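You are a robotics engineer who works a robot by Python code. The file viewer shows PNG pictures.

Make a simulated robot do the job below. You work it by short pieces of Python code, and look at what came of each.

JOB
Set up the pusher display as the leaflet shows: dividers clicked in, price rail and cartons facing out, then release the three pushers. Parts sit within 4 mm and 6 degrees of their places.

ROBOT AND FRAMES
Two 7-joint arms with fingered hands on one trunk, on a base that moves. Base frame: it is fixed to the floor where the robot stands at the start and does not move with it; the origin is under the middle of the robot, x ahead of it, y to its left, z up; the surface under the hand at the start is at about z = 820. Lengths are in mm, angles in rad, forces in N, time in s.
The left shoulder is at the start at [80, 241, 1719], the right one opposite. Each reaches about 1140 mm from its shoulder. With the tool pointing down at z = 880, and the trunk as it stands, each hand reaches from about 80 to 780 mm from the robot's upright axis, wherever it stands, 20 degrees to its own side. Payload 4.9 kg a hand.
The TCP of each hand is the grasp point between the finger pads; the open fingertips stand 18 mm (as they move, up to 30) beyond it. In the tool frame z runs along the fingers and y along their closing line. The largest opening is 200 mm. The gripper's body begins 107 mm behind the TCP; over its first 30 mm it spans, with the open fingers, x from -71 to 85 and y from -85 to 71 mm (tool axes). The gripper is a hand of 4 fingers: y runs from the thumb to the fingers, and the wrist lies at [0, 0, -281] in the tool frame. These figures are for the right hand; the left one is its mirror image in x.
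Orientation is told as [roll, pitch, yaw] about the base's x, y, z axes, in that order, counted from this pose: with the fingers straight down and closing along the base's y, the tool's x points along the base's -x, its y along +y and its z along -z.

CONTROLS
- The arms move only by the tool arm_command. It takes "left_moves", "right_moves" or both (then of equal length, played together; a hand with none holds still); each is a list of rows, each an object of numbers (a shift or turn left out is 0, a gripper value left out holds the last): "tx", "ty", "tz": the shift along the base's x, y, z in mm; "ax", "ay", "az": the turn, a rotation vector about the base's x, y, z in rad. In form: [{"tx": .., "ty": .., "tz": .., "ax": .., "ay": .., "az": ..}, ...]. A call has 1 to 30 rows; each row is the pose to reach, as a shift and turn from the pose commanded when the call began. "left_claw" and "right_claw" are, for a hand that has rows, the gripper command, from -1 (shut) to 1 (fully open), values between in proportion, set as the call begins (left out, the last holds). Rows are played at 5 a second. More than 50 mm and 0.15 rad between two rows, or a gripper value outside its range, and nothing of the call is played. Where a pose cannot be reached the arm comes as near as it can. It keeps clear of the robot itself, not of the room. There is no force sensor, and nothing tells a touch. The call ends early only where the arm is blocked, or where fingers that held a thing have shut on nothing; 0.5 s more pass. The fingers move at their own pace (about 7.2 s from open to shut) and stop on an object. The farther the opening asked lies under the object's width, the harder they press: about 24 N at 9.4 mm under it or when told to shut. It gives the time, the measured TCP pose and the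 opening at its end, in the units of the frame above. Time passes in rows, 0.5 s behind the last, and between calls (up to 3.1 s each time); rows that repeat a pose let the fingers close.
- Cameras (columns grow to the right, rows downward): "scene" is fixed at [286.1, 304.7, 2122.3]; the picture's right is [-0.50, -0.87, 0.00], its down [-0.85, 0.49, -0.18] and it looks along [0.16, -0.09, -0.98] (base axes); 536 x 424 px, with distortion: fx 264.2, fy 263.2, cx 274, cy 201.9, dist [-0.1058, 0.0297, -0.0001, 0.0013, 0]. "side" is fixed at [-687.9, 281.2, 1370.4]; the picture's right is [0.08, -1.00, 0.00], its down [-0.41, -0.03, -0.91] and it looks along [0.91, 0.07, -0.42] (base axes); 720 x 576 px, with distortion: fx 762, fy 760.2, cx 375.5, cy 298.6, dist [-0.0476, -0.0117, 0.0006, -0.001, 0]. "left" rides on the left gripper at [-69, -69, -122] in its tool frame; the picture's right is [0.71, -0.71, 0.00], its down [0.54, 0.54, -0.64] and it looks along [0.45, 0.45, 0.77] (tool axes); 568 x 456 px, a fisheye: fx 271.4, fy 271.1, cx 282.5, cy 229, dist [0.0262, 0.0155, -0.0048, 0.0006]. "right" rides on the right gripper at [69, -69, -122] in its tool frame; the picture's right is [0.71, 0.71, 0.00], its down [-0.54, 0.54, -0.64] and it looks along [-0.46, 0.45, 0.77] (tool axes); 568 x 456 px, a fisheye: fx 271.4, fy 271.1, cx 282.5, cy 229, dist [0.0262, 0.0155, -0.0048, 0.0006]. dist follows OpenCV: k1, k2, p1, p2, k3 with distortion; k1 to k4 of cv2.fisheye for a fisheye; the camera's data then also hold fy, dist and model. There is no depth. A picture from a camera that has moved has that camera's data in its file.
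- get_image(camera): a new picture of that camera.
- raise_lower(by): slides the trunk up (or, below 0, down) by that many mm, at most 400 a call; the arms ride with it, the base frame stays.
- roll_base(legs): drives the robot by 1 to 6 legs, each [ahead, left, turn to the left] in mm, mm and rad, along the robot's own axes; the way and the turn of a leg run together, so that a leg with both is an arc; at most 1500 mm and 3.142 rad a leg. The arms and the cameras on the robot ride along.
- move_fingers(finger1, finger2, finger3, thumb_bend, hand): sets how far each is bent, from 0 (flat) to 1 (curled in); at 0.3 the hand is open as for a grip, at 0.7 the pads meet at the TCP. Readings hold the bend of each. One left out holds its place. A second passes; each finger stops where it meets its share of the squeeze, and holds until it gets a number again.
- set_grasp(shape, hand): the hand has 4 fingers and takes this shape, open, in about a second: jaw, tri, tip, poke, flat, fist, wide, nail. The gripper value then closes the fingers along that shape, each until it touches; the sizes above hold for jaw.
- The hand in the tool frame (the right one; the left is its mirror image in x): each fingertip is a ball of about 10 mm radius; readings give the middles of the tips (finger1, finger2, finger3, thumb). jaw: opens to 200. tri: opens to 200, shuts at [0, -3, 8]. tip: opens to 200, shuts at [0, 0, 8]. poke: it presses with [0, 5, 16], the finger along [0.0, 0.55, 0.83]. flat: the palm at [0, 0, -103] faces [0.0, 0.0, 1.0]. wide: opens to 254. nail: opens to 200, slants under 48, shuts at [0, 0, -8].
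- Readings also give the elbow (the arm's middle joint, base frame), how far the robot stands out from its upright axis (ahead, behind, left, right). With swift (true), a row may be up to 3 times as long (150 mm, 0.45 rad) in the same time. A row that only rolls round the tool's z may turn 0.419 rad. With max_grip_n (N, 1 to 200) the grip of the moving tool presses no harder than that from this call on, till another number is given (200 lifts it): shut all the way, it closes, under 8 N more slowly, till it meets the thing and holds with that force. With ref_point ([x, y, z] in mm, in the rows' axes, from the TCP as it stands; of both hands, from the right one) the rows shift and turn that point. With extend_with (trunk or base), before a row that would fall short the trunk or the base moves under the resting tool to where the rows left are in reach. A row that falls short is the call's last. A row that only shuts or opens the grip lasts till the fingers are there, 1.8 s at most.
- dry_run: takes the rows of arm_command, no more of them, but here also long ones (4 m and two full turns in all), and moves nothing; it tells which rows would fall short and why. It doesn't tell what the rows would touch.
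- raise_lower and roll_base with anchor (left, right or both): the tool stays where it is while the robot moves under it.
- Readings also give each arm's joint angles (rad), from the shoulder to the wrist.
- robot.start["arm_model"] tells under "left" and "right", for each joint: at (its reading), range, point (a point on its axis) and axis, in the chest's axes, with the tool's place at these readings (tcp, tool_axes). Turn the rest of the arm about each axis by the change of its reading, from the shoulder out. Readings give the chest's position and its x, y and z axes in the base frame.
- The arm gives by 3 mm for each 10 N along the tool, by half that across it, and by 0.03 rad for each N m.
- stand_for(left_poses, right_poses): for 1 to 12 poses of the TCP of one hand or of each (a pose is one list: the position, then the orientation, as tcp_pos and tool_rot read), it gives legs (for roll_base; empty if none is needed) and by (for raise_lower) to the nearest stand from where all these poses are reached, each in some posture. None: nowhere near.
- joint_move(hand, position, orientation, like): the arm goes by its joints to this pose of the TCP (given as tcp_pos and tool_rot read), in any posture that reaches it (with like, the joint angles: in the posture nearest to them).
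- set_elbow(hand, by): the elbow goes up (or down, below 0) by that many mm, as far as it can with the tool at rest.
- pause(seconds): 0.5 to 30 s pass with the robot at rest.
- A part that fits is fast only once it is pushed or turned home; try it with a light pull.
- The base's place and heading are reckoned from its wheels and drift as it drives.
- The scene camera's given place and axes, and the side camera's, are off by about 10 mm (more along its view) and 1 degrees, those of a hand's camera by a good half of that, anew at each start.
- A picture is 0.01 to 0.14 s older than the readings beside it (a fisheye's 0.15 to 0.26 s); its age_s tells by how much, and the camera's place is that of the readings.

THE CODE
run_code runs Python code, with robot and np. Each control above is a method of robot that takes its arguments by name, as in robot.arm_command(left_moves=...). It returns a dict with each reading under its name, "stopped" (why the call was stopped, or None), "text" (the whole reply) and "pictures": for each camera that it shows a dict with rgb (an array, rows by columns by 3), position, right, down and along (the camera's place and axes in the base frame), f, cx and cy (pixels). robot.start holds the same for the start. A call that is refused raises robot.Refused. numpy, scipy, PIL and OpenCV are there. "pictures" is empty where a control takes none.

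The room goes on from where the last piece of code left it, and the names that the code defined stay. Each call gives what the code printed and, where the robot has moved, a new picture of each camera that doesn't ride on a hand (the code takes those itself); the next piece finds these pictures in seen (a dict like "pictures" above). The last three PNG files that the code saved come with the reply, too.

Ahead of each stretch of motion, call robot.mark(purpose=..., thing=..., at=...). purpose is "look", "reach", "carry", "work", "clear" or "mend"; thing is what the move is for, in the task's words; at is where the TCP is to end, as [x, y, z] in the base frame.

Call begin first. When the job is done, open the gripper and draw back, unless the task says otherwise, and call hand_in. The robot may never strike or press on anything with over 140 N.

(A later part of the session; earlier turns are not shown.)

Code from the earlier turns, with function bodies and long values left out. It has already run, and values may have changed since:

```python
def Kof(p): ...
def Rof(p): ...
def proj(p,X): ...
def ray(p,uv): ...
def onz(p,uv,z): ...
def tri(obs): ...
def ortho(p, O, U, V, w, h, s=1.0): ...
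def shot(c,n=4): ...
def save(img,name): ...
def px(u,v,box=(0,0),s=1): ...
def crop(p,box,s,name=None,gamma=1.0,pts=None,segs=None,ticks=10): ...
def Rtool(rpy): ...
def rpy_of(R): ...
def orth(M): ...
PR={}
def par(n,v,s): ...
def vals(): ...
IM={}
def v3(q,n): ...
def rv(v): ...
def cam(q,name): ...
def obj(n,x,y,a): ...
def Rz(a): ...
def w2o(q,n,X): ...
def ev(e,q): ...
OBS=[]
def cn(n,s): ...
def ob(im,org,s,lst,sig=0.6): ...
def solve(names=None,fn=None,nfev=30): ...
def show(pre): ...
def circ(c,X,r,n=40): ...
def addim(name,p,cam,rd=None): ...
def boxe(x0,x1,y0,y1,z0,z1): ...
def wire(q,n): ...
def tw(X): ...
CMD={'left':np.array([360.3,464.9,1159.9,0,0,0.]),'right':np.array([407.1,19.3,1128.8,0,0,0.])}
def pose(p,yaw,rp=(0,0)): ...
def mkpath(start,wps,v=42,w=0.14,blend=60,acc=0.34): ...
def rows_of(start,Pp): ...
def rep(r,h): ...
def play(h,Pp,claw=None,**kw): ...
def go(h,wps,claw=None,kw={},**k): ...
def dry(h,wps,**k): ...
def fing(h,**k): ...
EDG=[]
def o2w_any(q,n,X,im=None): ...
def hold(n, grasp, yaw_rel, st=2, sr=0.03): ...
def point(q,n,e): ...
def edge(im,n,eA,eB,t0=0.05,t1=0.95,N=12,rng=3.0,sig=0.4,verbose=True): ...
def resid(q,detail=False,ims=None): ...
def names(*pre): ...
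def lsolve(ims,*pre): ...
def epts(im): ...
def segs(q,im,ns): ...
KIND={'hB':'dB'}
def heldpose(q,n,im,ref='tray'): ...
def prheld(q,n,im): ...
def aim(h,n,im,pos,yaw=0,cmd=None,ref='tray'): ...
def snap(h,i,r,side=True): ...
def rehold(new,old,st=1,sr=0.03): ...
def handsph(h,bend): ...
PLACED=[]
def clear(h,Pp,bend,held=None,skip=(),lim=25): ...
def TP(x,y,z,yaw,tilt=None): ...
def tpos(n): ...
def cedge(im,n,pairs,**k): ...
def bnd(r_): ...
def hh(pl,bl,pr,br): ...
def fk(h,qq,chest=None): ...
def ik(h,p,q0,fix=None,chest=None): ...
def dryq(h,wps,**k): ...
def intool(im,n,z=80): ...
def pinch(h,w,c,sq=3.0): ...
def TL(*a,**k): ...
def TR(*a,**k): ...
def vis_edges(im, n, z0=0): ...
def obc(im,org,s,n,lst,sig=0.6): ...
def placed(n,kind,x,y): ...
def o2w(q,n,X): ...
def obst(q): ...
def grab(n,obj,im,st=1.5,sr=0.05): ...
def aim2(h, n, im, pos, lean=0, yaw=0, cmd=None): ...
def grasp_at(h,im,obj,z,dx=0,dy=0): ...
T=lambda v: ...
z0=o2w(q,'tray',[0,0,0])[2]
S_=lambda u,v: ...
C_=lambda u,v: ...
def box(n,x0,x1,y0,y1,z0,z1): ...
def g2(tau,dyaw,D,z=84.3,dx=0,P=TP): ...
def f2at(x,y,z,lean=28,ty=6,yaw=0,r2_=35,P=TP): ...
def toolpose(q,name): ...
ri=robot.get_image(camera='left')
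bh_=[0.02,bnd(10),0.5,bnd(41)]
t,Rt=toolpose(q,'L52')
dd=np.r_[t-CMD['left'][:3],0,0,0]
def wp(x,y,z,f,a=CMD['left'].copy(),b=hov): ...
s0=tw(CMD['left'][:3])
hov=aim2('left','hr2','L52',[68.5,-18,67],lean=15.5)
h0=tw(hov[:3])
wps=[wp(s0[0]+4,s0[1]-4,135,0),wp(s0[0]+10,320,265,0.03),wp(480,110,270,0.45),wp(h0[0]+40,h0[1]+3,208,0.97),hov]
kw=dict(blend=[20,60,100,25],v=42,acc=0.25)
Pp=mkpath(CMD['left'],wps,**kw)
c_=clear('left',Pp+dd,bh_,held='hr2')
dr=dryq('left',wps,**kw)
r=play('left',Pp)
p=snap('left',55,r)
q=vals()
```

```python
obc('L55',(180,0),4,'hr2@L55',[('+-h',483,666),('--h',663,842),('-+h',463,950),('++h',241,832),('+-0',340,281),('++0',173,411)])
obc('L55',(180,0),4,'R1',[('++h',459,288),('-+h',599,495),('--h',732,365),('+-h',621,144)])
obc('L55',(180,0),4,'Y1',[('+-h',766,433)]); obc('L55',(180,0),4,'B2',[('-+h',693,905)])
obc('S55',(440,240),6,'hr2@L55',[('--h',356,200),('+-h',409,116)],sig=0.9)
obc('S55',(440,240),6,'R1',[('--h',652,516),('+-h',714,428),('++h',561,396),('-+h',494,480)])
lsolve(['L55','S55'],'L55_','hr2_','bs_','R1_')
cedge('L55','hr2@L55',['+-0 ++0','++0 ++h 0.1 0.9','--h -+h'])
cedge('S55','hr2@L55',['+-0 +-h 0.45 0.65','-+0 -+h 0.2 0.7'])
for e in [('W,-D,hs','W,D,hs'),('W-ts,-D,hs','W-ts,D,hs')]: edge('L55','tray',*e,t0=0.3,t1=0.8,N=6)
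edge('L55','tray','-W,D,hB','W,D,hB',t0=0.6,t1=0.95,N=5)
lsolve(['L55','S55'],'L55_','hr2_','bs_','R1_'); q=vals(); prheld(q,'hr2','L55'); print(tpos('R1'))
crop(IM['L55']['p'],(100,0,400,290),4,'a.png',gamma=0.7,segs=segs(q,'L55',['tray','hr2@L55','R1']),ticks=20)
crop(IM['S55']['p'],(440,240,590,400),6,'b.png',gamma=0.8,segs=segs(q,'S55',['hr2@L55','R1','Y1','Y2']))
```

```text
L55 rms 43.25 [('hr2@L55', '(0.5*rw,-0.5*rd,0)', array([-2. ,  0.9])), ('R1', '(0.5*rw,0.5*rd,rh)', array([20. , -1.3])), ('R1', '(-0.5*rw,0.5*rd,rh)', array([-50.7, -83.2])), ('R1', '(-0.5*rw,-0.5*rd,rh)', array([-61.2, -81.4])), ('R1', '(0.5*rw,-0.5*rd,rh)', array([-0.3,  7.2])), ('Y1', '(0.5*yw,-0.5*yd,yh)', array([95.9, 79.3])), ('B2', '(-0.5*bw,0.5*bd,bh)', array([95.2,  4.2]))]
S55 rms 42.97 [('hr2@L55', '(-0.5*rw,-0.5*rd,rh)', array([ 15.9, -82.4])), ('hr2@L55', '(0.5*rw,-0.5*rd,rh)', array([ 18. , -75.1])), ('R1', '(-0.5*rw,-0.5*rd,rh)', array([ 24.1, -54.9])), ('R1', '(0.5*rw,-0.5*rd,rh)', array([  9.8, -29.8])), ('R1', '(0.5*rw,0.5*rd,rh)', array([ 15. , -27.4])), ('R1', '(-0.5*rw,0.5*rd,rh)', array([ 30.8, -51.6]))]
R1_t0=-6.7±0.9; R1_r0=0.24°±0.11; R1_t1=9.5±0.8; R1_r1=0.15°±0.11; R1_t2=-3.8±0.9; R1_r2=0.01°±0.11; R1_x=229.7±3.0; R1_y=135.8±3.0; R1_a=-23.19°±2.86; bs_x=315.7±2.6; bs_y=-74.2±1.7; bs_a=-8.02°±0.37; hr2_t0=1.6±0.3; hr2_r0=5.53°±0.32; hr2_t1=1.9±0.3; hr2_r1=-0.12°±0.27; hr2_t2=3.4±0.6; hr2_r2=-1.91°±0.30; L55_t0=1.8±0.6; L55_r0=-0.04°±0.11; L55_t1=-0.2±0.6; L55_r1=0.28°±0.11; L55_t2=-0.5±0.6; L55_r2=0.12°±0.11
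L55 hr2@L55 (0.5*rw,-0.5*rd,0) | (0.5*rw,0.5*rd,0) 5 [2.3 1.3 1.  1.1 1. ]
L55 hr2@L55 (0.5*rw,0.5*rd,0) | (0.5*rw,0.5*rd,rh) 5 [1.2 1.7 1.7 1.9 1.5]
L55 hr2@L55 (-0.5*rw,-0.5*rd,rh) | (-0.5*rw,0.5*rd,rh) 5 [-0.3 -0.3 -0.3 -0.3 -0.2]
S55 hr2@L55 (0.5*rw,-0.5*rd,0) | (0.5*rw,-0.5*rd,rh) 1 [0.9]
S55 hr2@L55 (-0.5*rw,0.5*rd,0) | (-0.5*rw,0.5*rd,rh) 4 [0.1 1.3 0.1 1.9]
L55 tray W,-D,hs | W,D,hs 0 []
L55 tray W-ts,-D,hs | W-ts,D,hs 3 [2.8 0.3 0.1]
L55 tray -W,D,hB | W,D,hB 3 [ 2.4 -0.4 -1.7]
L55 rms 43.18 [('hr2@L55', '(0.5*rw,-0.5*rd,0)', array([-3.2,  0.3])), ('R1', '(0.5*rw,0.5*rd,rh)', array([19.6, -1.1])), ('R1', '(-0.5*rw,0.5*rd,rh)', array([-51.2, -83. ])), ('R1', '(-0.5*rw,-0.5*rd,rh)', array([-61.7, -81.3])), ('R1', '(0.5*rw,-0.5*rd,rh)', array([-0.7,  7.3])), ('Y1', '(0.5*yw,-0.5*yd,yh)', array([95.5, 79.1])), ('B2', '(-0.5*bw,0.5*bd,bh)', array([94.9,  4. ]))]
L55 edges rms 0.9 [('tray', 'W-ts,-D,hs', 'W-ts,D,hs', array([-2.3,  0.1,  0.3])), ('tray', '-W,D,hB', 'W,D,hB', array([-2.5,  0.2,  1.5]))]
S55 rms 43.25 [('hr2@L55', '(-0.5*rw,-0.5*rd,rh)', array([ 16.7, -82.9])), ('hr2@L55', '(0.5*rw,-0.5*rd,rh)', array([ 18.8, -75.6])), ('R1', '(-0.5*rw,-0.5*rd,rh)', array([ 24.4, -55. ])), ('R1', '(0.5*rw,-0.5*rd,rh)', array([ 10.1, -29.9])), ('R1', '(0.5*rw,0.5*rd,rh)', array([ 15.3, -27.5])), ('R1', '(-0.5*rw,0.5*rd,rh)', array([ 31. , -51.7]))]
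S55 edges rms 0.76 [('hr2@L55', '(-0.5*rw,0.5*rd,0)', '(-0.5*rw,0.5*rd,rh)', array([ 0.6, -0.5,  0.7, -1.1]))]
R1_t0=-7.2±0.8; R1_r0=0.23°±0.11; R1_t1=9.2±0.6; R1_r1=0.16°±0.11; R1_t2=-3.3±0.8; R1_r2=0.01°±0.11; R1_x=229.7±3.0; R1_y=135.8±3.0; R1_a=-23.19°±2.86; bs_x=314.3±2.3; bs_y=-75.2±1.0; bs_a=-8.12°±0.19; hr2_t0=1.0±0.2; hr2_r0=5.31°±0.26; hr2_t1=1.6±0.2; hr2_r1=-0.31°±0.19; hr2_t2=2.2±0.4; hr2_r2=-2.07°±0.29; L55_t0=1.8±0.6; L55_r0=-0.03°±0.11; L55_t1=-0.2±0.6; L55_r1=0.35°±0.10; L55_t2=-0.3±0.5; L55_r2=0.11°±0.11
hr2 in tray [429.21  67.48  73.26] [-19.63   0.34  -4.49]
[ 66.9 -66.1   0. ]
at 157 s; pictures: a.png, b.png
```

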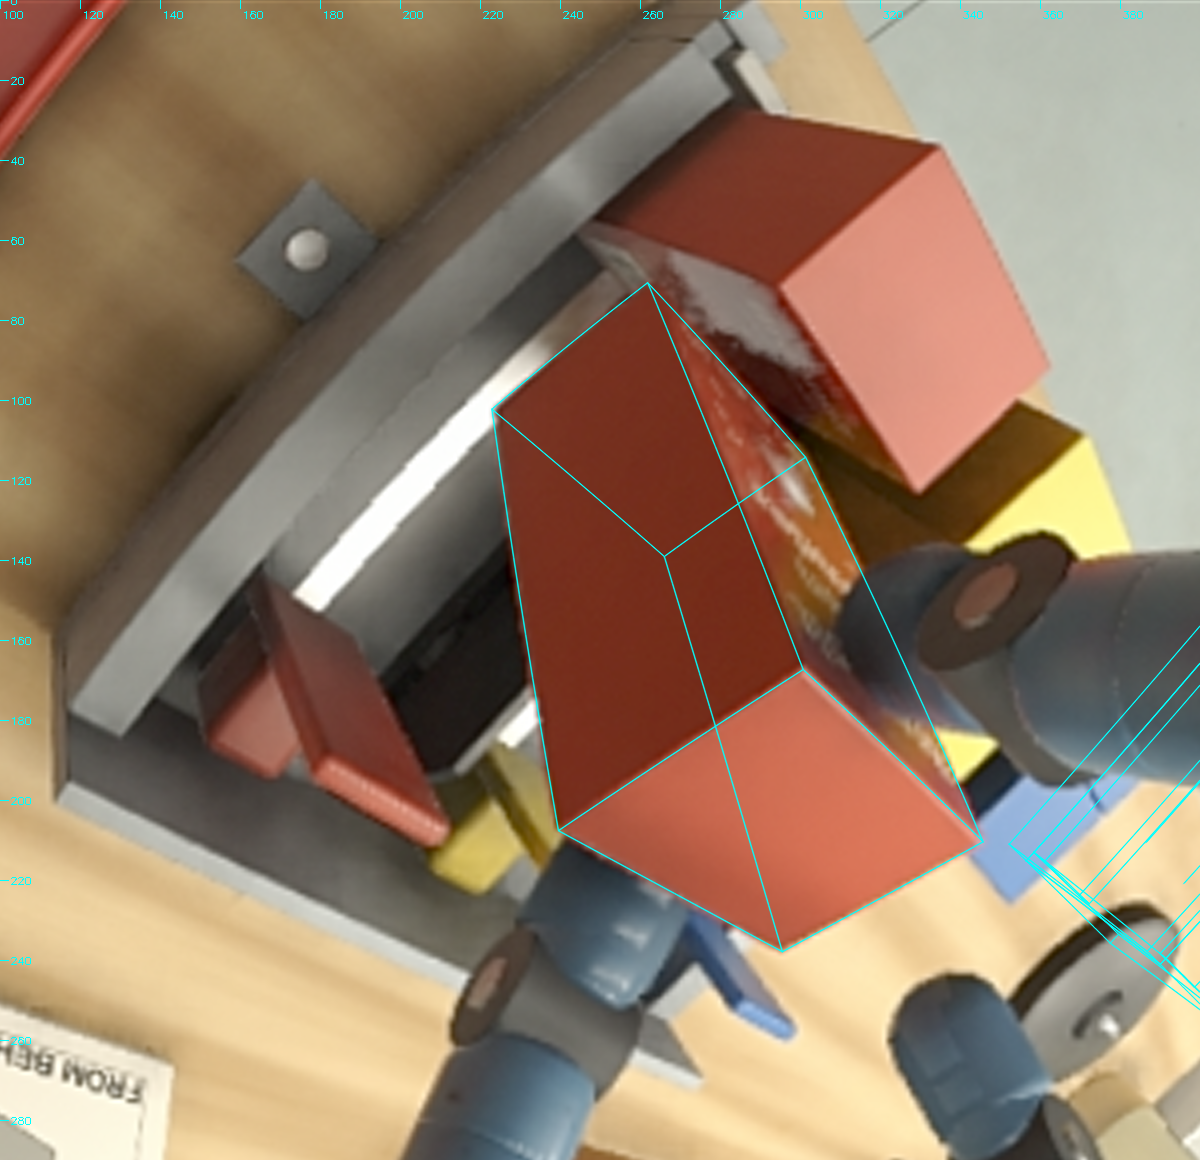

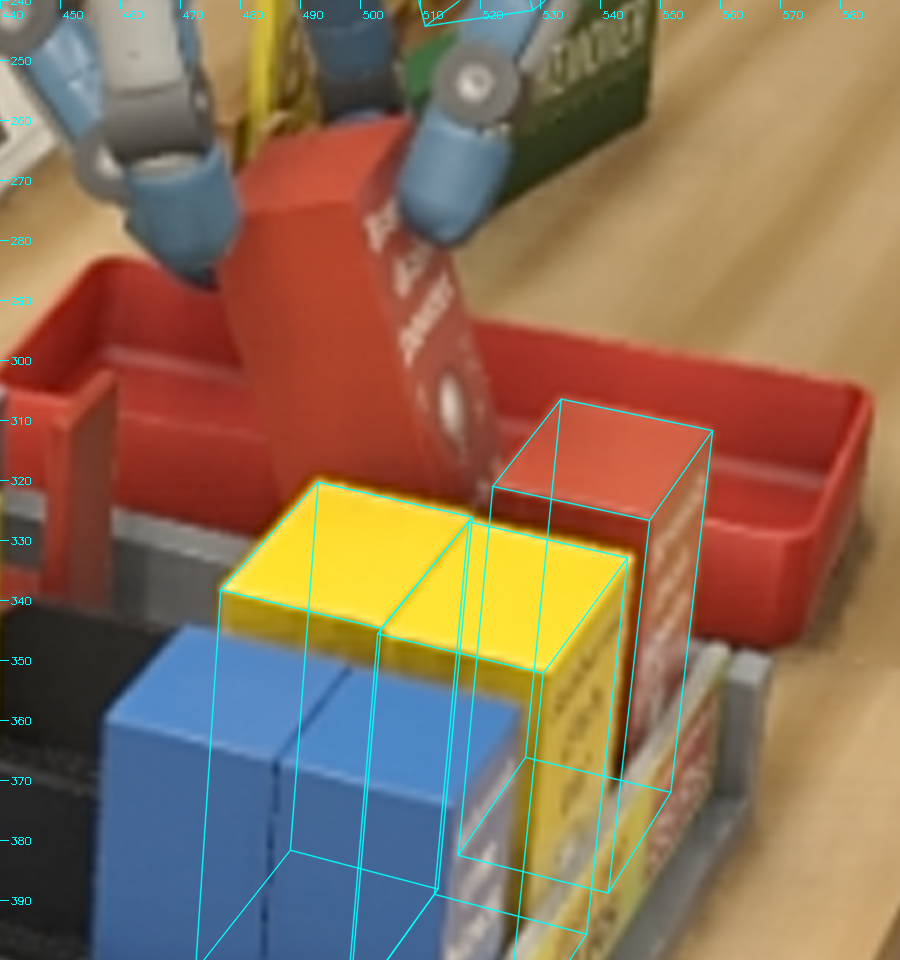

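```python
for k in PR:
    if k.startswith(('bs_','L55_','R1_t','R1_r')): PR[k][0]=PR[k][1]
PLACED.remove('R1'); KIND.pop('R1'); [PR.pop('R1_'+k) for k in 'xya']
placed('K1','r1',66.9,-66.1)
OBS[:]=[(o[0],'K1')+tuple(o[2:]) if (o[0] in('L55','S55') and o[1]=='R1') else o for o in OBS]
EDG[:]=[e for e in EDG if e[0] not in ('L55','S55')]
lsolve(['L55','S55'],'L55_','hr2_','bs_','K1_')
cedge('L55','hr2@L55',['+-0 ++0','++0 ++h 0.1 0.9','--h -+h'])
cedge('S55','hr2@L55',['+-0 +-h 0.45 0.65'])
for e in [('W,-D,hs','W,D,hs'),('W-ts,-D,hs','W-ts,D,hs')]: edge('L55','tray',*e,t0=0.3,t1=0.9,N=6)
edge('L55','tray','-W,D-tb,hB','W,D-tb,hB',t0=0.6,t1=0.95,N=5)
lsolve(['L55','S55'],'L55_','hr2_','bs_','K1_'); q=vals(); prheld(q,'hr2','L55'); print(tpos('K1'))
crop(IM['L55']['p'],(100,0,400,290),4,'a.png',gamma=0.7,segs=segs(q,'L55',['tray','hr2@L55','K1']),ticks=20)
crop(IM['S55']['p'],(440,240,590,400),6,'b.png',gamma=0.8,segs=segs(q,'S55',['hr2@L55','K1','Y1','Y2']))
```

```text
L55 rms 0.65 [('hr2@L55', '(0.5*rw,-0.5*rd,0)', array([-2.2,  0.4]))]
S55 rms 0.53 []
bs_x=-0.7±1.8; bs_y=-1.0±1.1; bs_a=0.02°±0.25; hr2_t0=1.1±0.3; hr2_r0=5.44°±0.30; hr2_t1=1.4±0.2; hr2_r1=0.03°±0.25; hr2_t2=2.3±0.5; hr2_r2=-2.08°±0.30; L55_t0=-0.0±0.6; L55_r0=0.03°±0.11; L55_t1=-0.0±0.6; L55_r1=-0.02°±0.11; L55_t2=-0.6±0.4; L55_r2=-0.00°±0.11; K1_x=230.4±0.6; K1_y=135.5±0.3; K1_a=-22.47°±0.43
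L55 hr2@L55 (0.5*rw,-0.5*rd,0) | (0.5*rw,0.5*rd,0) 5 [1.8 0.8 0.5 0.7 0.7]
L55 hr2@L55 (0.5*rw,0.5*rd,0) | (0.5*rw,0.5*rd,rh) 5 [1.  1.3 1.4 1.6 1.1]
L55 hr2@L55 (-0.5*rw,-0.5*rd,rh) | (-0.5*rw,0.5*rd,rh) 5 [0.1 0.1 0.2 0.1 0.3]
S55 hr2@L55 (0.5*rw,-0.5*rd,0) | (0.5*rw,-0.5*rd,rh) 3 [ 0.5 -1.3  0.5]
L55 tray W,-D,hs | W,D,hs 6 [0.8 1.  0.8 0.9 1.1 1.1]
L55 tray W-ts,-D,hs | W-ts,D,hs 6 [0.6 0.9 0.2 1.4 1.  1. ]
L55 tray -W,D-tb,hB | W,D-tb,hB 5 [-0.2 -0.2 -0.2 -0.2 -0.2]
L55 rms 0.78 [('hr2@L55', '(0.5*rw,-0.5*rd,0)', array([-3.1,  0. ]))]
L55 edges rms 0.32 []
S55 rms 0.56 []
S55 edges rms 0.85 [('hr2@L55', '(0.5*rw,-0.5*rd,0)', '(0.5*rw,-0.5*rd,rh)', array([-0.6,  1.2, -0.6]))]
bs_x=-0.8±1.4; bs_y=-0.6±0.8; bs_a=0.11°±0.18; hr2_t0=0.7±0.2; hr2_r0=5.30°±0.26; hr2_t1=1.2±0.2; hr2_r1=-0.14°±0.18; hr2_t2=1.7±0.3; hr2_r2=-2.19°±0.28; L55_t0=-0.0±0.6; L55_r0=0.05°±0.10; L55_t1=-0.0±0.6; L55_r1=-0.03°±0.11; L55_t2=-0.8±0.3; L55_r2=0.00°±0.11; K1_x=230.0±0.4; K1_y=135.7±0.3; K1_a=-22.38°±0.40
hr2 in tray [ 68.01 -24.02  73.05] [-19.4    0.2    3.67]
[ 67.215 -66.052   0.811]
at 157 s; pictures: a.png, b.png
```

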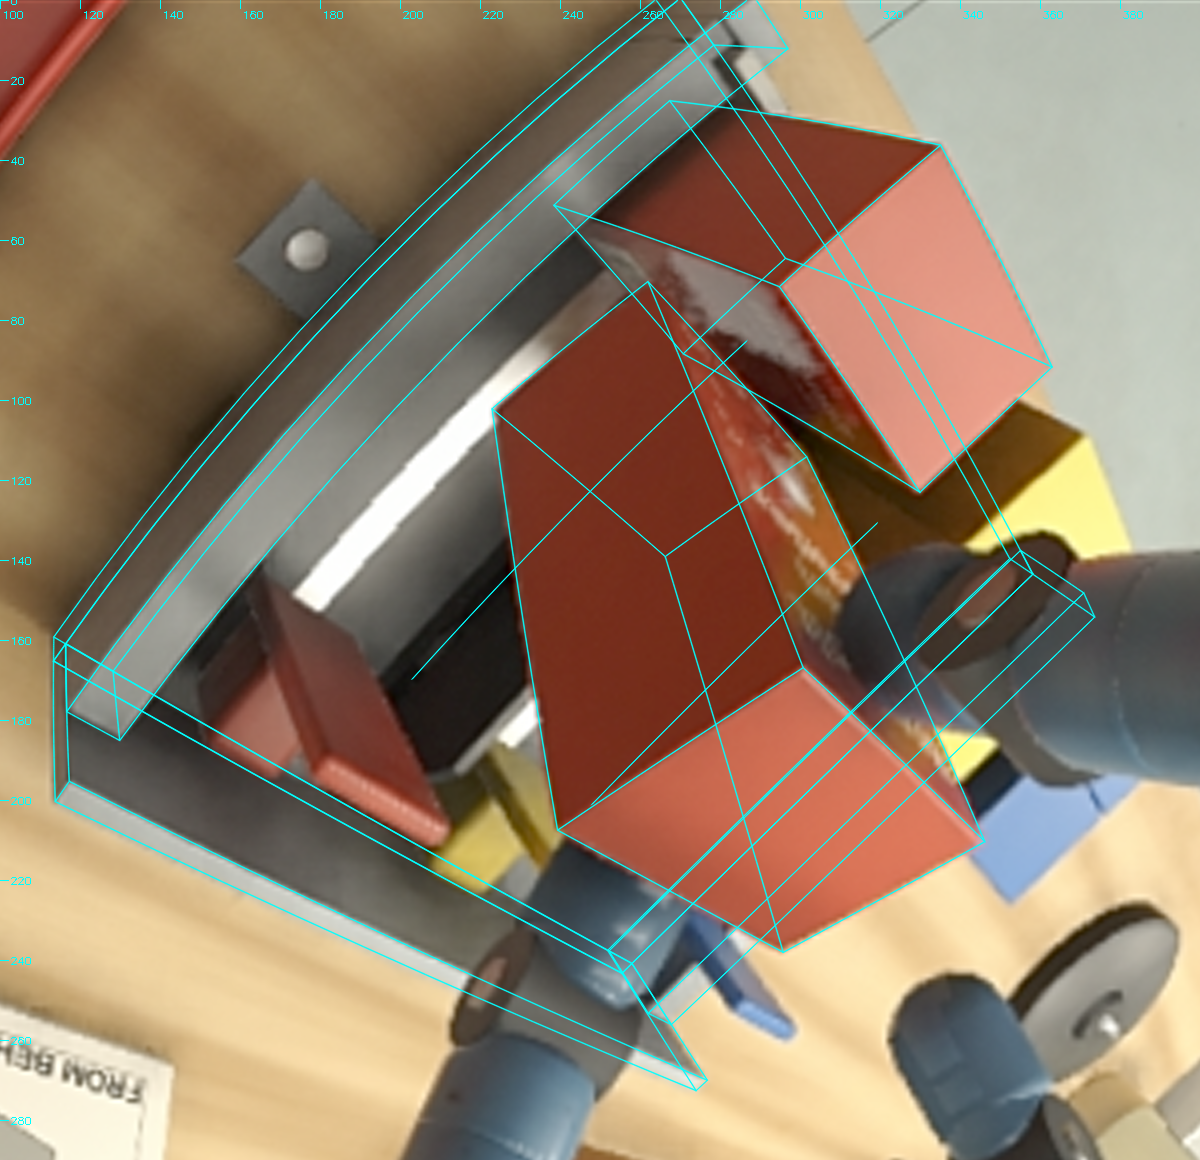

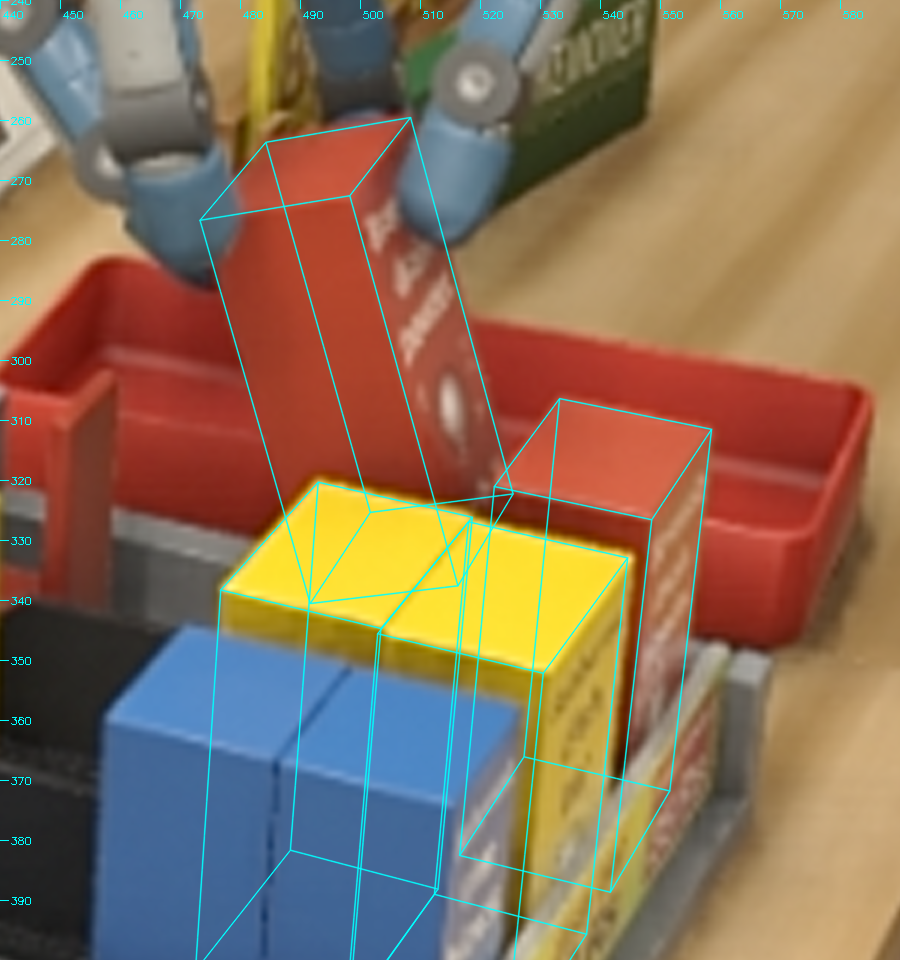

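```python
OBS[:]=[o for o in OBS if not(o[0]=='L55' and o[1]=='hr2@L55' and o[2]=='(0.5*rw,-0.5*rd,0)')]
obc('L55',(100,0),4,'hr2@L55',[('+-0',652,283)],sig=0.8)
lsolve(['L55','S55'],'L55_','hr2_','bs_','K1_'); q=vals(); prheld(q,'hr2','L55')
hb=q['hb']; t,Rt=toolpose(q,'L55'); dd=np.r_[t-CMD['left'][:3],0,0,0]
bh_=[0.02,bnd(10.9),0.5,bnd(41.2)]
for ln in (15,16,17):
    wps=[aim2('left','hr2','L55',[68,-24,47],ln,0.4),aim2('left','hr2','L55',[68,-28.3,20],ln,0.4),aim2('left','hr2','L55',[68,-28.8,hb-0.3],ln,0.4)]
    Pp=mkpath(CMD['left'],wps,v=14,blend=4)
    print(ln,len(Pp),clear('left',Pp+dd,bh_,held='hr2')); print('  ',clear('left',Pp+dd,bh_)); print('  ',clear('left',Pp[-1]+dd,[0.02,bnd(19),0.5,bnd(43.5)]))
print(dryq('left',wps,v=14,blend=4))
```

```text
L55 rms 0.53 []
L55 edges rms 0.3 []
S55 rms 0.55 []
S55 edges rms 0.85 [('hr2@L55', '(0.5*rw,-0.5*rd,0)', '(0.5*rw,-0.5*rd,rh)', array([-0.6,  1.2, -0.6]))]
bs_x=-0.8±1.4; bs_y=-0.7±0.8; bs_a=0.11°±0.18; hr2_t0=0.8±0.2; hr2_r0=5.21°±0.26; hr2_t1=1.3±0.2; hr2_r1=-0.18°±0.18; hr2_t2=1.7±0.3; hr2_r2=-2.26°±0.28; L55_t0=-0.0±0.6; L55_r0=0.05°±0.10; L55_t1=-0.0±0.6; L55_r1=-0.03°±0.11; L55_t2=-0.8±0.3; L55_r2=0.00°±0.11; K1_x=230.0±0.4; K1_y=135.7±0.3; K1_a=-22.38°±0.40
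hr2 in tray [ 67.99 -23.87  72.98] [-19.29   0.2    3.7 ]
15 7 [(-0.4, 'floor', 'held', np.float64(6.0)), (2.8, 'K1', 'th2', np.float64(6.0)), (3.0, 'wallR', 'held', np.float64(4.75)), (6.4, 'div2', 'held', np.float64(0.75)), (9.2, 'bin', 'f12', np.float64(6.0)), (11.9, 'pushr', 'f21', np.float64(6.0)), (11.9, 'table', 'held', np.float64(6.0)), (12.0, 'Y2', 'f32', np.float64(6.0)), (20.2, 'Y1', 'held', np.float64(6.0))]
   [(2.8, 'K1', 'th2', np.float64(6.0)), (9.2, 'bin', 'f12', np.float64(6.0)), (11.9, 'pushr', 'f21', np.float64(6.0)), (12.0, 'Y2', 'f32', np.float64(6.0))]
   [(1.0, 'K1', 'th2', np.float64(0.0)), (5.5, 'pushr', 'f21', np.float64(0.0)), (9.2, 'bin', 'f12', np.float64(0.0)), (12.0, 'Y2', 'f32', np.float64(0.0))]
16 7 [(-0.4, 'floor', 'held', np.float64(6.0)), (3.0, 'wallR', 'held', np.float64(5.5)), (3.4, 'K1', 'held', np.float64(6.0)), (6.4, 'div2', 'held', np.float64(0.75)), (8.7, 'bin', 'f12', np.float64(6.0)), (10.1, 'pushr', 'f21', np.float64(6.0)), (11.9, 'table', 'held', np.float64(6.0)), (13.4, 'Y2', 'f32', np.float64(6.0)), (20.2, 'Y1', 'held', np.float64(6.0))]
   [(4.5, 'K1', 'th2', np.float64(6.0)), (8.7, 'bin', 'f12', np.float64(6.0)), (10.1, 'pushr', 'f21', np.float64(6.0)), (13.4, 'Y2', 'f32', np.float64(6.0))]
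   [(2.7, 'K1', 'th2', np.float64(0.0)), (3.7, 'pushr', 'f21', np.float64(0.0)), (8.7, 'bin', 'f12', np.float64(0.0)), (13.4, 'Y2', 'f32', np.float64(0.0))]
17 7 [(-0.4, 'floor', 'held', np.float64(6.0)), (3.0, 'wallR', 'held', np.float64(6.0)), (3.6, 'K1', 'held', np.float64(6.0)), (6.4, 'div2', 'held', np.float64(0.75)), (8.2, 'bin', 'f12', np.float64(6.0)), (8.4, 'pushr', 'f21', np.float64(6.0)), (11.9, 'table', 'held', np.float64(6.0)), (14.9, 'Y2', 'f32', np.float64(6.0)), (20.2, 'Y1', 'held', np.float64(6.0))]
   [(6.3, 'K1', 'th2', np.float64(6.0)), (8.2, 'bin', 'f12', np.float64(6.0)), (8.4, 'pushr', 'f21', np.float64(6.0)), (14.9, 'Y2', 'f32', np.float64(6.0))]
   [(2.0, 'pushr', 'f21', np.float64(0.0)), (4.5, 'K1', 'th2', np.float64(0.0)), (8.2, 'bin', 'f12', np.float64(0.0)), (14.9, 'Y2', 'f32', np.float64(0.0))]
(7, 'every row is in reach')
at 157 s; pictures: scene, side
```

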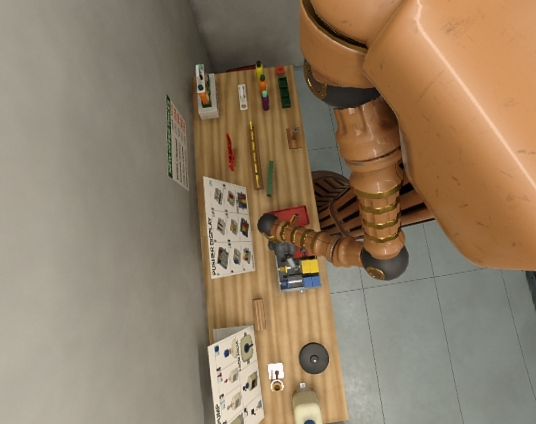

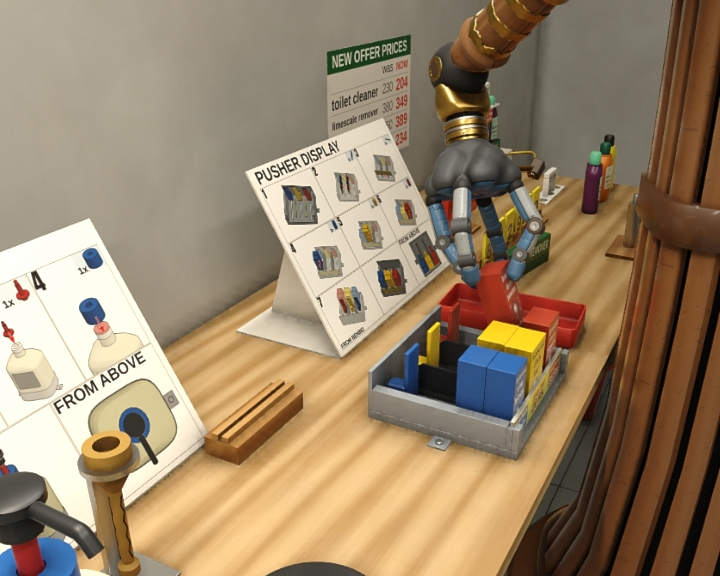

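```python
ln=15.8
wps=[aim2('left','hr2','L55',[68,-24,47],ln,0.4),aim2('left','hr2','L55',[68,-28.5,20],ln,0.4),aim2('left','hr2','L55',[68,-29.1,hb-0.3],ln,0.4)]
Pp=mkpath(CMD['left'],wps,v=14,blend=4)
robot.mark(purpose='carry',thing='second red carton',at=[float(x) for x in wps[-1][:3]])
r=play('left',Pp)
p=snap('left',56,r)
q=vals(); prheld(q,'hr2','L56')
crop(p,(120,0,440,300),3.5,'a.png',gamma=0.8,segs=segs(q,'L56',['hr2@L56','K1']),ticks=20)
crop(p,(160,20,440,280),4,'b.png',gamma=0.8,ticks=20)
crop(IM['S56']['p'],(430,260,580,400),6,'c.png',gamma=0.8,segs=segs(q,'S56',['hr2@L56','K1']),ticks=20)
```

```text
t=158.2 left stop=None tcp=[264.2, 205.2, 920.0] err=[ 1.  -2.3  1. ] [-0.001 -0.    -0.002] w=131.6 bend=[0.04, 0.68, 0.5, 0.57]
   tips=[[-140.0, 0.2, -10.8], [0.2, 10.9, 10.0], [60.3, -0.1, 8.2], [0.0, -41.2, 7.1]]
   q=[0.054, -0.817, 0.374, 1.548, 0.176, -1.241, 0.773] elbow=[170.4, 60.4, 1487.8] chest=[390.3, -178.3, 1819.0]
L56 pose from picture [262.855 205.576 921.006] [-0.225  0.413 -0.37 ] reading [264.2 205.2 920. ] [-0.226  0.413 -0.371]
hr2 in tray [ 67.82 -28.93  18.54] [-15.83   0.19   0.51]
at 158 s; pictures: scene, side, a.png, b.png, c.png
```

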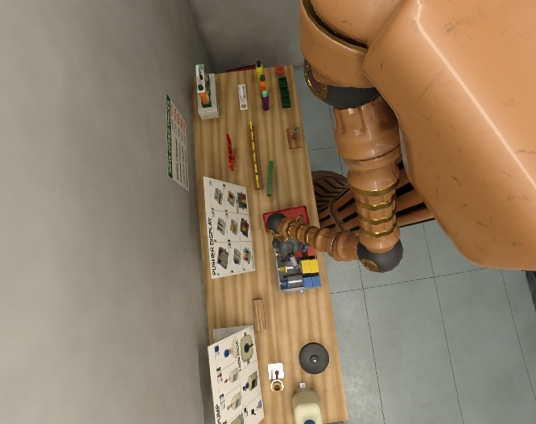

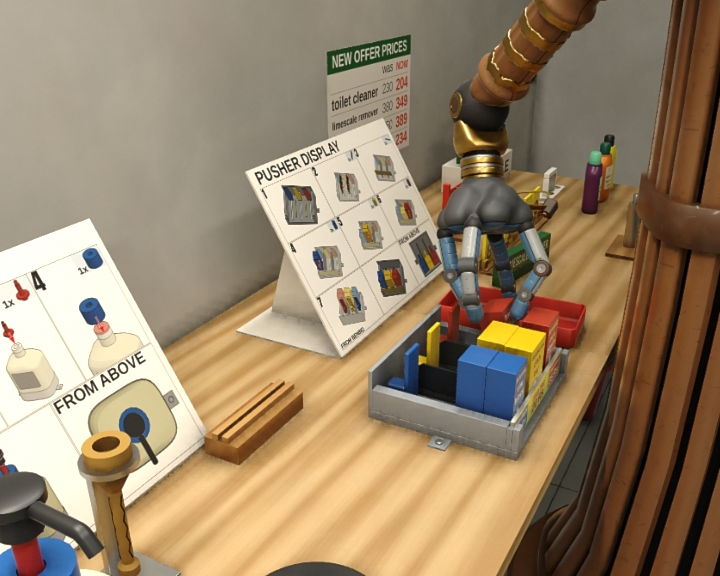

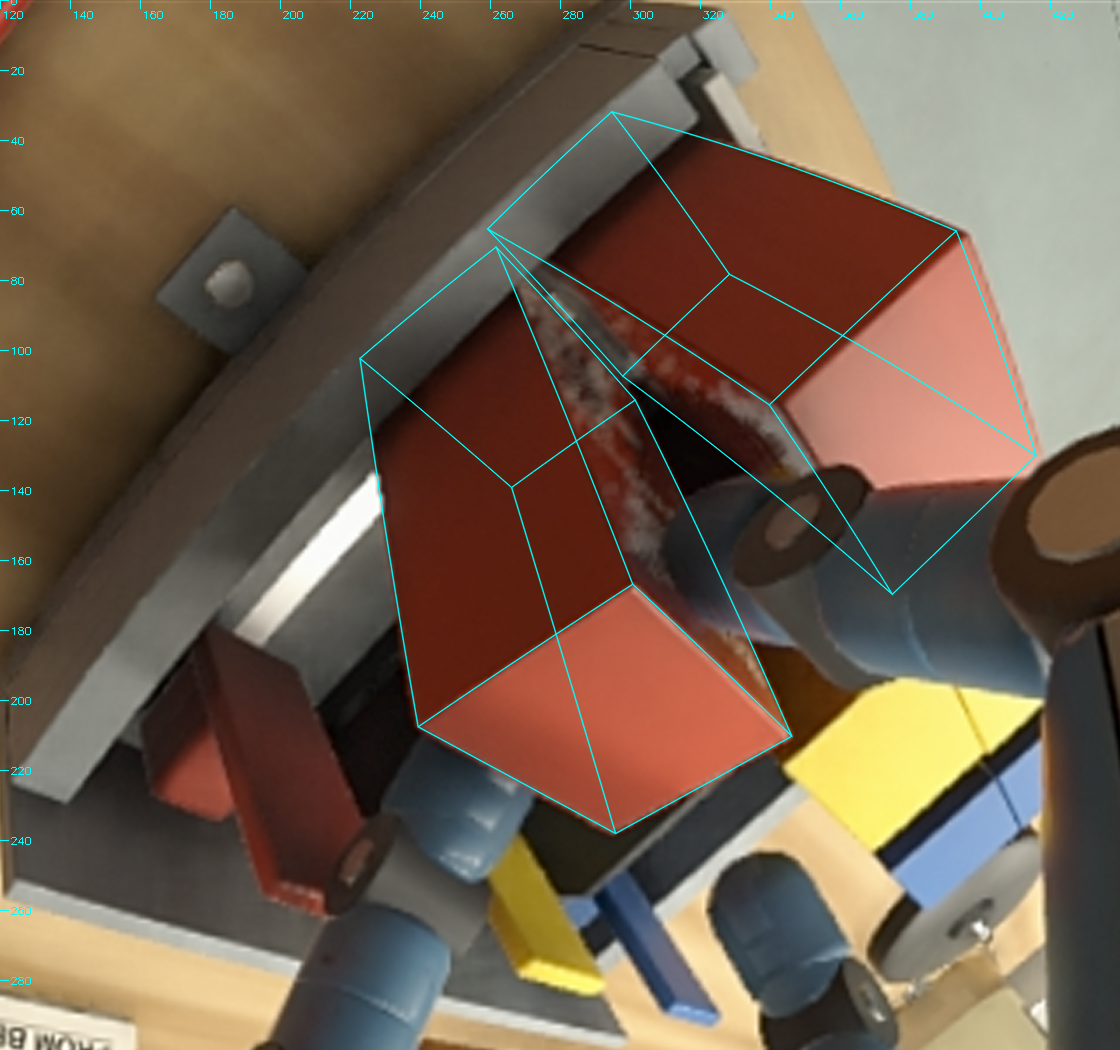

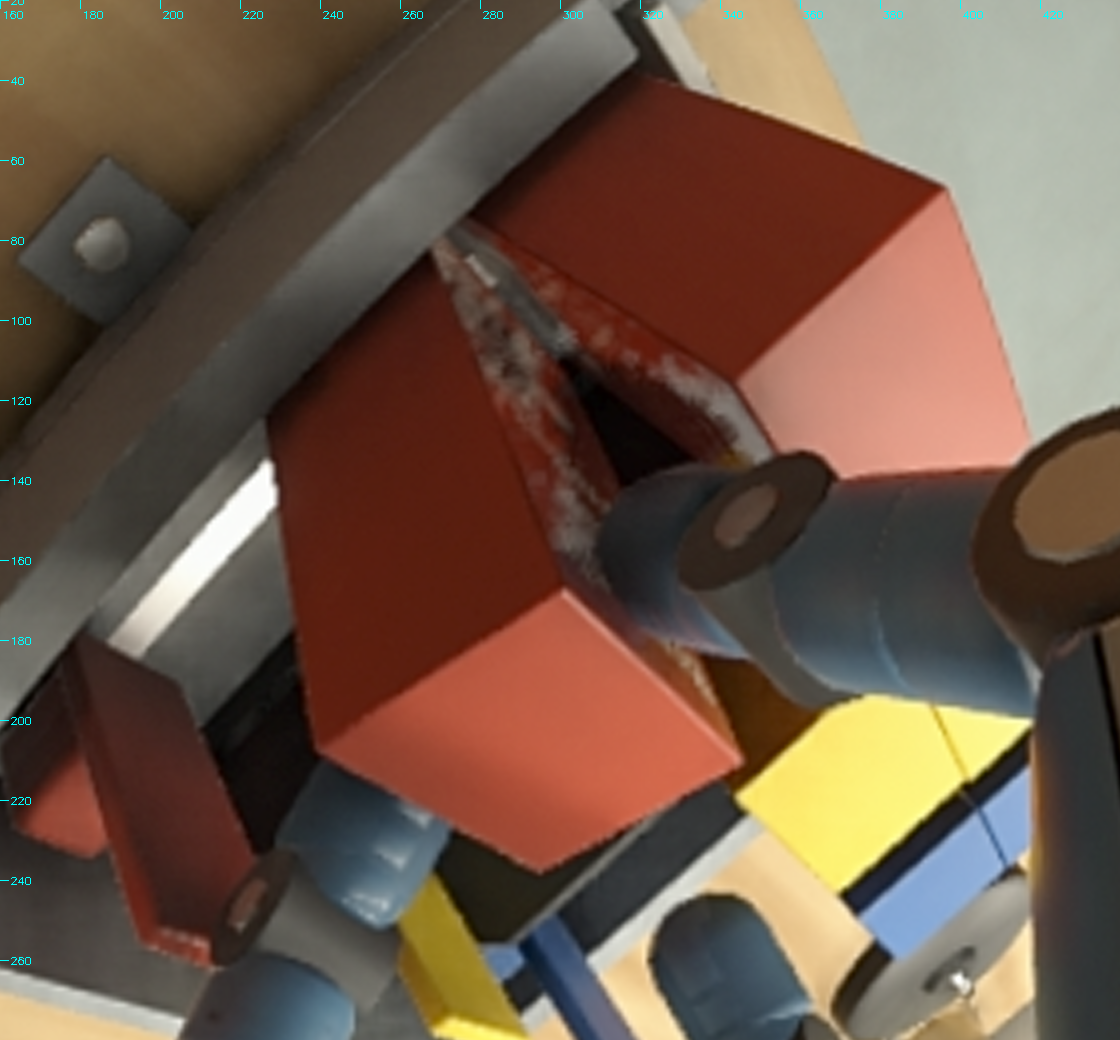

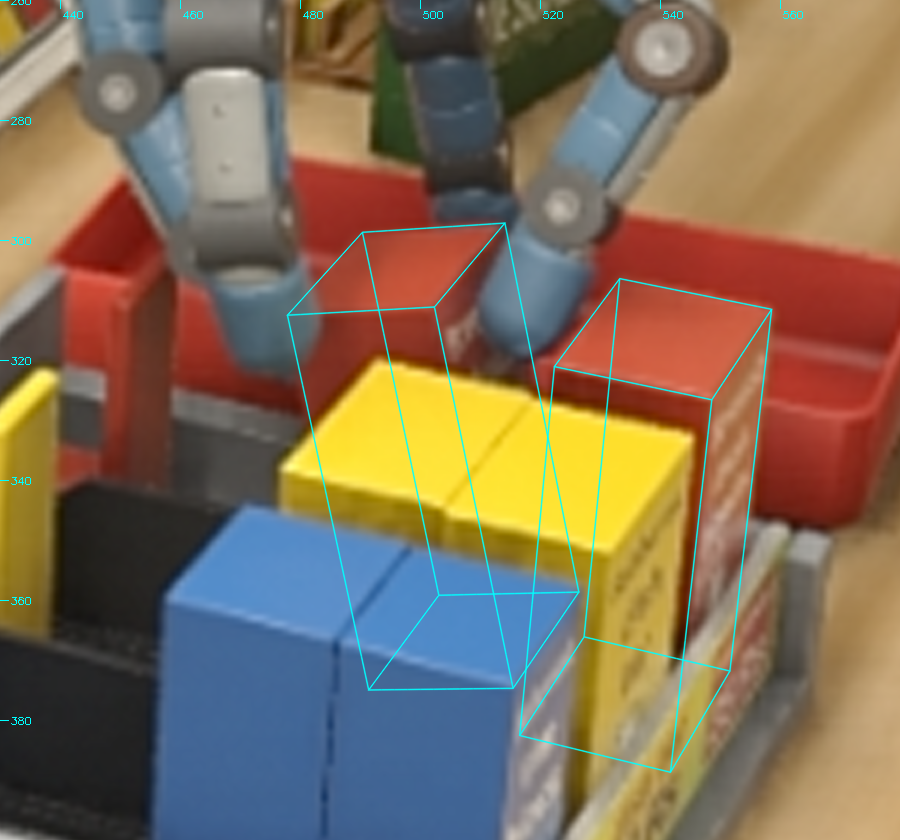

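```python
obc('L56',(160,20),4,'K1',[('++h',733,383),('+-h',948,187)]); obc('L56',(160,20),4,'Y2',[('++h',733,797),('-+h',839,894)])
lsolve(['L56'],'L56_'); q=vals(); prheld(q,'hr2','L56')
t,Rt=toolpose(q,'L56'); dd=np.r_[t-CMD['left'][:3],0,0,0]; print(dd)
placed('K2','r2',67.8,-30.3)
bp=[0.02,bnd(18),0.02,bnd(44)]
for b3 in (0.5,0.4,0.3,0.15,0.02): print(b3,clear('left',CMD['left']+dd,[0.02,bnd(18),b3,bnd(43.5)],skip=('K2',)))
def pz(c,y,z=83): return f2at(q[f'p{c}x'],y,z,lean=28,ty=4,r2_=18)
for c in 'ryb': print(c,clear('left',pz(c,76),bp),clear('left',pz(c,58),bp,skip=('push'+c,)),dryq('left',[CMD['left']+[0,0,50,0,0,0],pz(c,76,120),pz(c,76),pz(c,58)]))
c=cam(q,'L56'); print([tw(onz(c,np.array([120,0])+np.array(uv)/3.5,z0+93)) for uv in [(278,882),(266,902),(527,958),(520,978),(603,982),(598,996)]])
```

```text
L56 rms 0.52 []
L56_t0=1.1±0.4; L56_r0=0.06°±0.11; L56_t1=0.7±0.2; L56_r1=-0.00°±0.11; L56_t2=-0.8±0.3; L56_r2=-0.00°±0.10
hr2 in tray [ 68.55 -27.78  17.73] [-15.77   0.22   0.51]
[-0.088 -2.352  0.702  0.     0.     0.   ]
0.5 [(3.1, 'K1', 'th2', np.float64(0.0)), (5.4, 'pushr', 'f21', np.float64(0.0)), (9.8, 'bin', 'f12', np.float64(0.0)), (13.9, 'Y2', 'f32', np.float64(0.0))]
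0.4 [(3.1, 'K1', 'th2', np.float64(0.0)), (5.4, 'pushr', 'f21', np.float64(0.0)), (9.8, 'bin', 'f12', np.float64(0.0)), (19.4, 'Y2', 'f32', np.float64(0.0))]
0.3 [(3.1, 'K1', 'th2', np.float64(0.0)), (5.4, 'pushr', 'f21', np.float64(0.0)), (9.8, 'bin', 'f12', np.float64(0.0))]
0.15 [(3.1, 'K1', 'th2', np.float64(0.0)), (5.4, 'pushr', 'f21', np.float64(0.0)), (9.8, 'bin', 'f12', np.float64(0.0))]
0.02 [(3.1, 'K1', 'th2', np.float64(0.0)), (5.4, 'pushr', 'f21', np.float64(0.0)), (9.8, 'bin', 'f12', np.float64(0.0))]
r [(5.0, 'pushr', 'f22', np.float64(0.0)), (11.0, 'back', 'f22', np.float64(0.0)), (17.7, 'pushb', 'f32', np.float64(0.0)), (24.5, 'K2', 'th2', np.float64(0.0))] [(7.1, 'K2', 'th2', np.float64(0.0)), (15.6, 'pushb', 'f32', np.float64(0.0)), (18.5, 'back', 'f21', np.float64(0.0))] (8, 'every row is in reach')
y [(5.0, 'pushy', 'f22', np.float64(0.0)), (11.0, 'back', 'f22', np.float64(0.0))] [(7.9, 'Y2', 'th2', np.float64(0.0)), (18.5, 'back', 'f21', np.float64(0.0))] (8, 'every row is in reach')
b [(-1.0, 'pushr', 'f12', np.float64(0.0)), (5.0, 'pushb', 'f22', np.float64(0.0)), (11.0, 'back', 'f22', np.float64(0.0)), (24.9, 'B2', 'th2', np.float64(0.0))] [(-1.2, 'pushr', 'f12', np.float64(0.0)), (7.5, 'B2', 'th2', np.float64(0.0)), (18.5, 'back', 'f21', np.float64(0.0))] (9, 'every row is in reach')
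[array([83. , 55.2, 93. ]), array([81.9, 60. , 93. ]), array([15.3, 54.1, 93. ]), array([11., 60., 93.]), array([-15.9,  54.2,  93. ]), array([-19.9,  58.9,  93. ])]
at 158 s; pictures: scene, side
```

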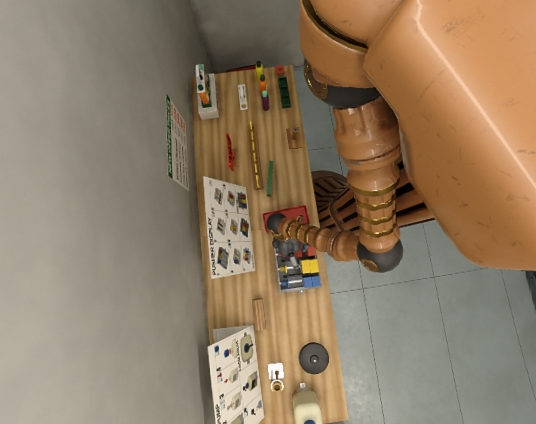

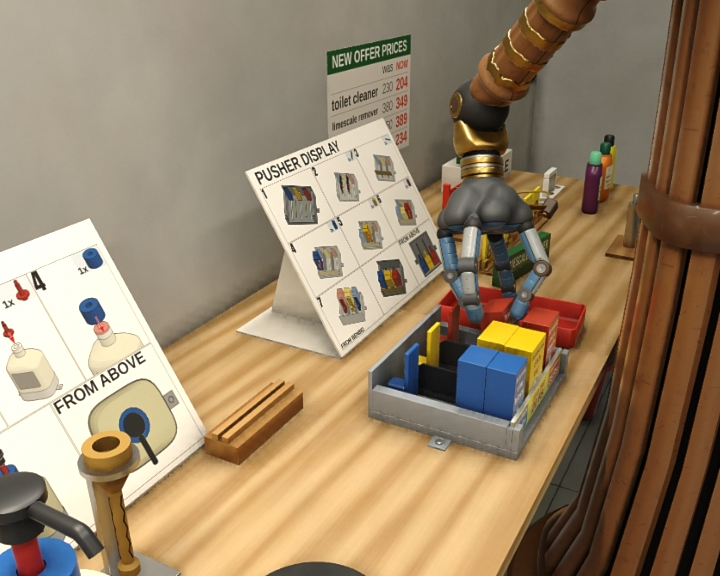

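```python
robot.mark(purpose='clear',thing='second red carton',at=[float(x) for x in CMD['left'][:3]+[0,0,43]])
r=fing('left',finger2=bnd(17),thumb_bend=bnd(43.8),finger3=0.0)
p=snap('left',57,r); q=vals()
crop(p,(120,0,440,300),3.5,'a.png',gamma=0.8,segs=segs(q,'L57',['hr2@L57','K1']),ticks=20)
crop(IM['S57']['p'],(430,260,580,400),6,'c.png',gamma=0.8,segs=segs(q,'S57',['hr2@L57','K1']),ticks=20)
```

```text
t=159.4 left stop=None tcp=[264.4, 205.2, 920.3] err=[ 1.2 -2.3  1.3] [-0.001  0.002 -0.002] w=133.3 bend=[0.04, 0.68, 0.32, 0.56]
   tips=[[-140.0, 0.2, -10.8], [-0.1, 13.9, 10.0], [106.3, -0.7, 3.8], [0.3, -46.0, 8.7]]
   q=[0.054, -0.817, 0.374, 1.55, 0.176, -1.241, 0.773] elbow=[170.4, 60.4, 1487.8] chest=[390.4, -178.4, 1818.9]
L57 pose from picture [262.99  205.546 921.346] [-0.226  0.412 -0.371] reading [264.4 205.2 920.3] [-0.227  0.415 -0.371]
at 159 s; pictures: scene, side, a.png, c.png
```

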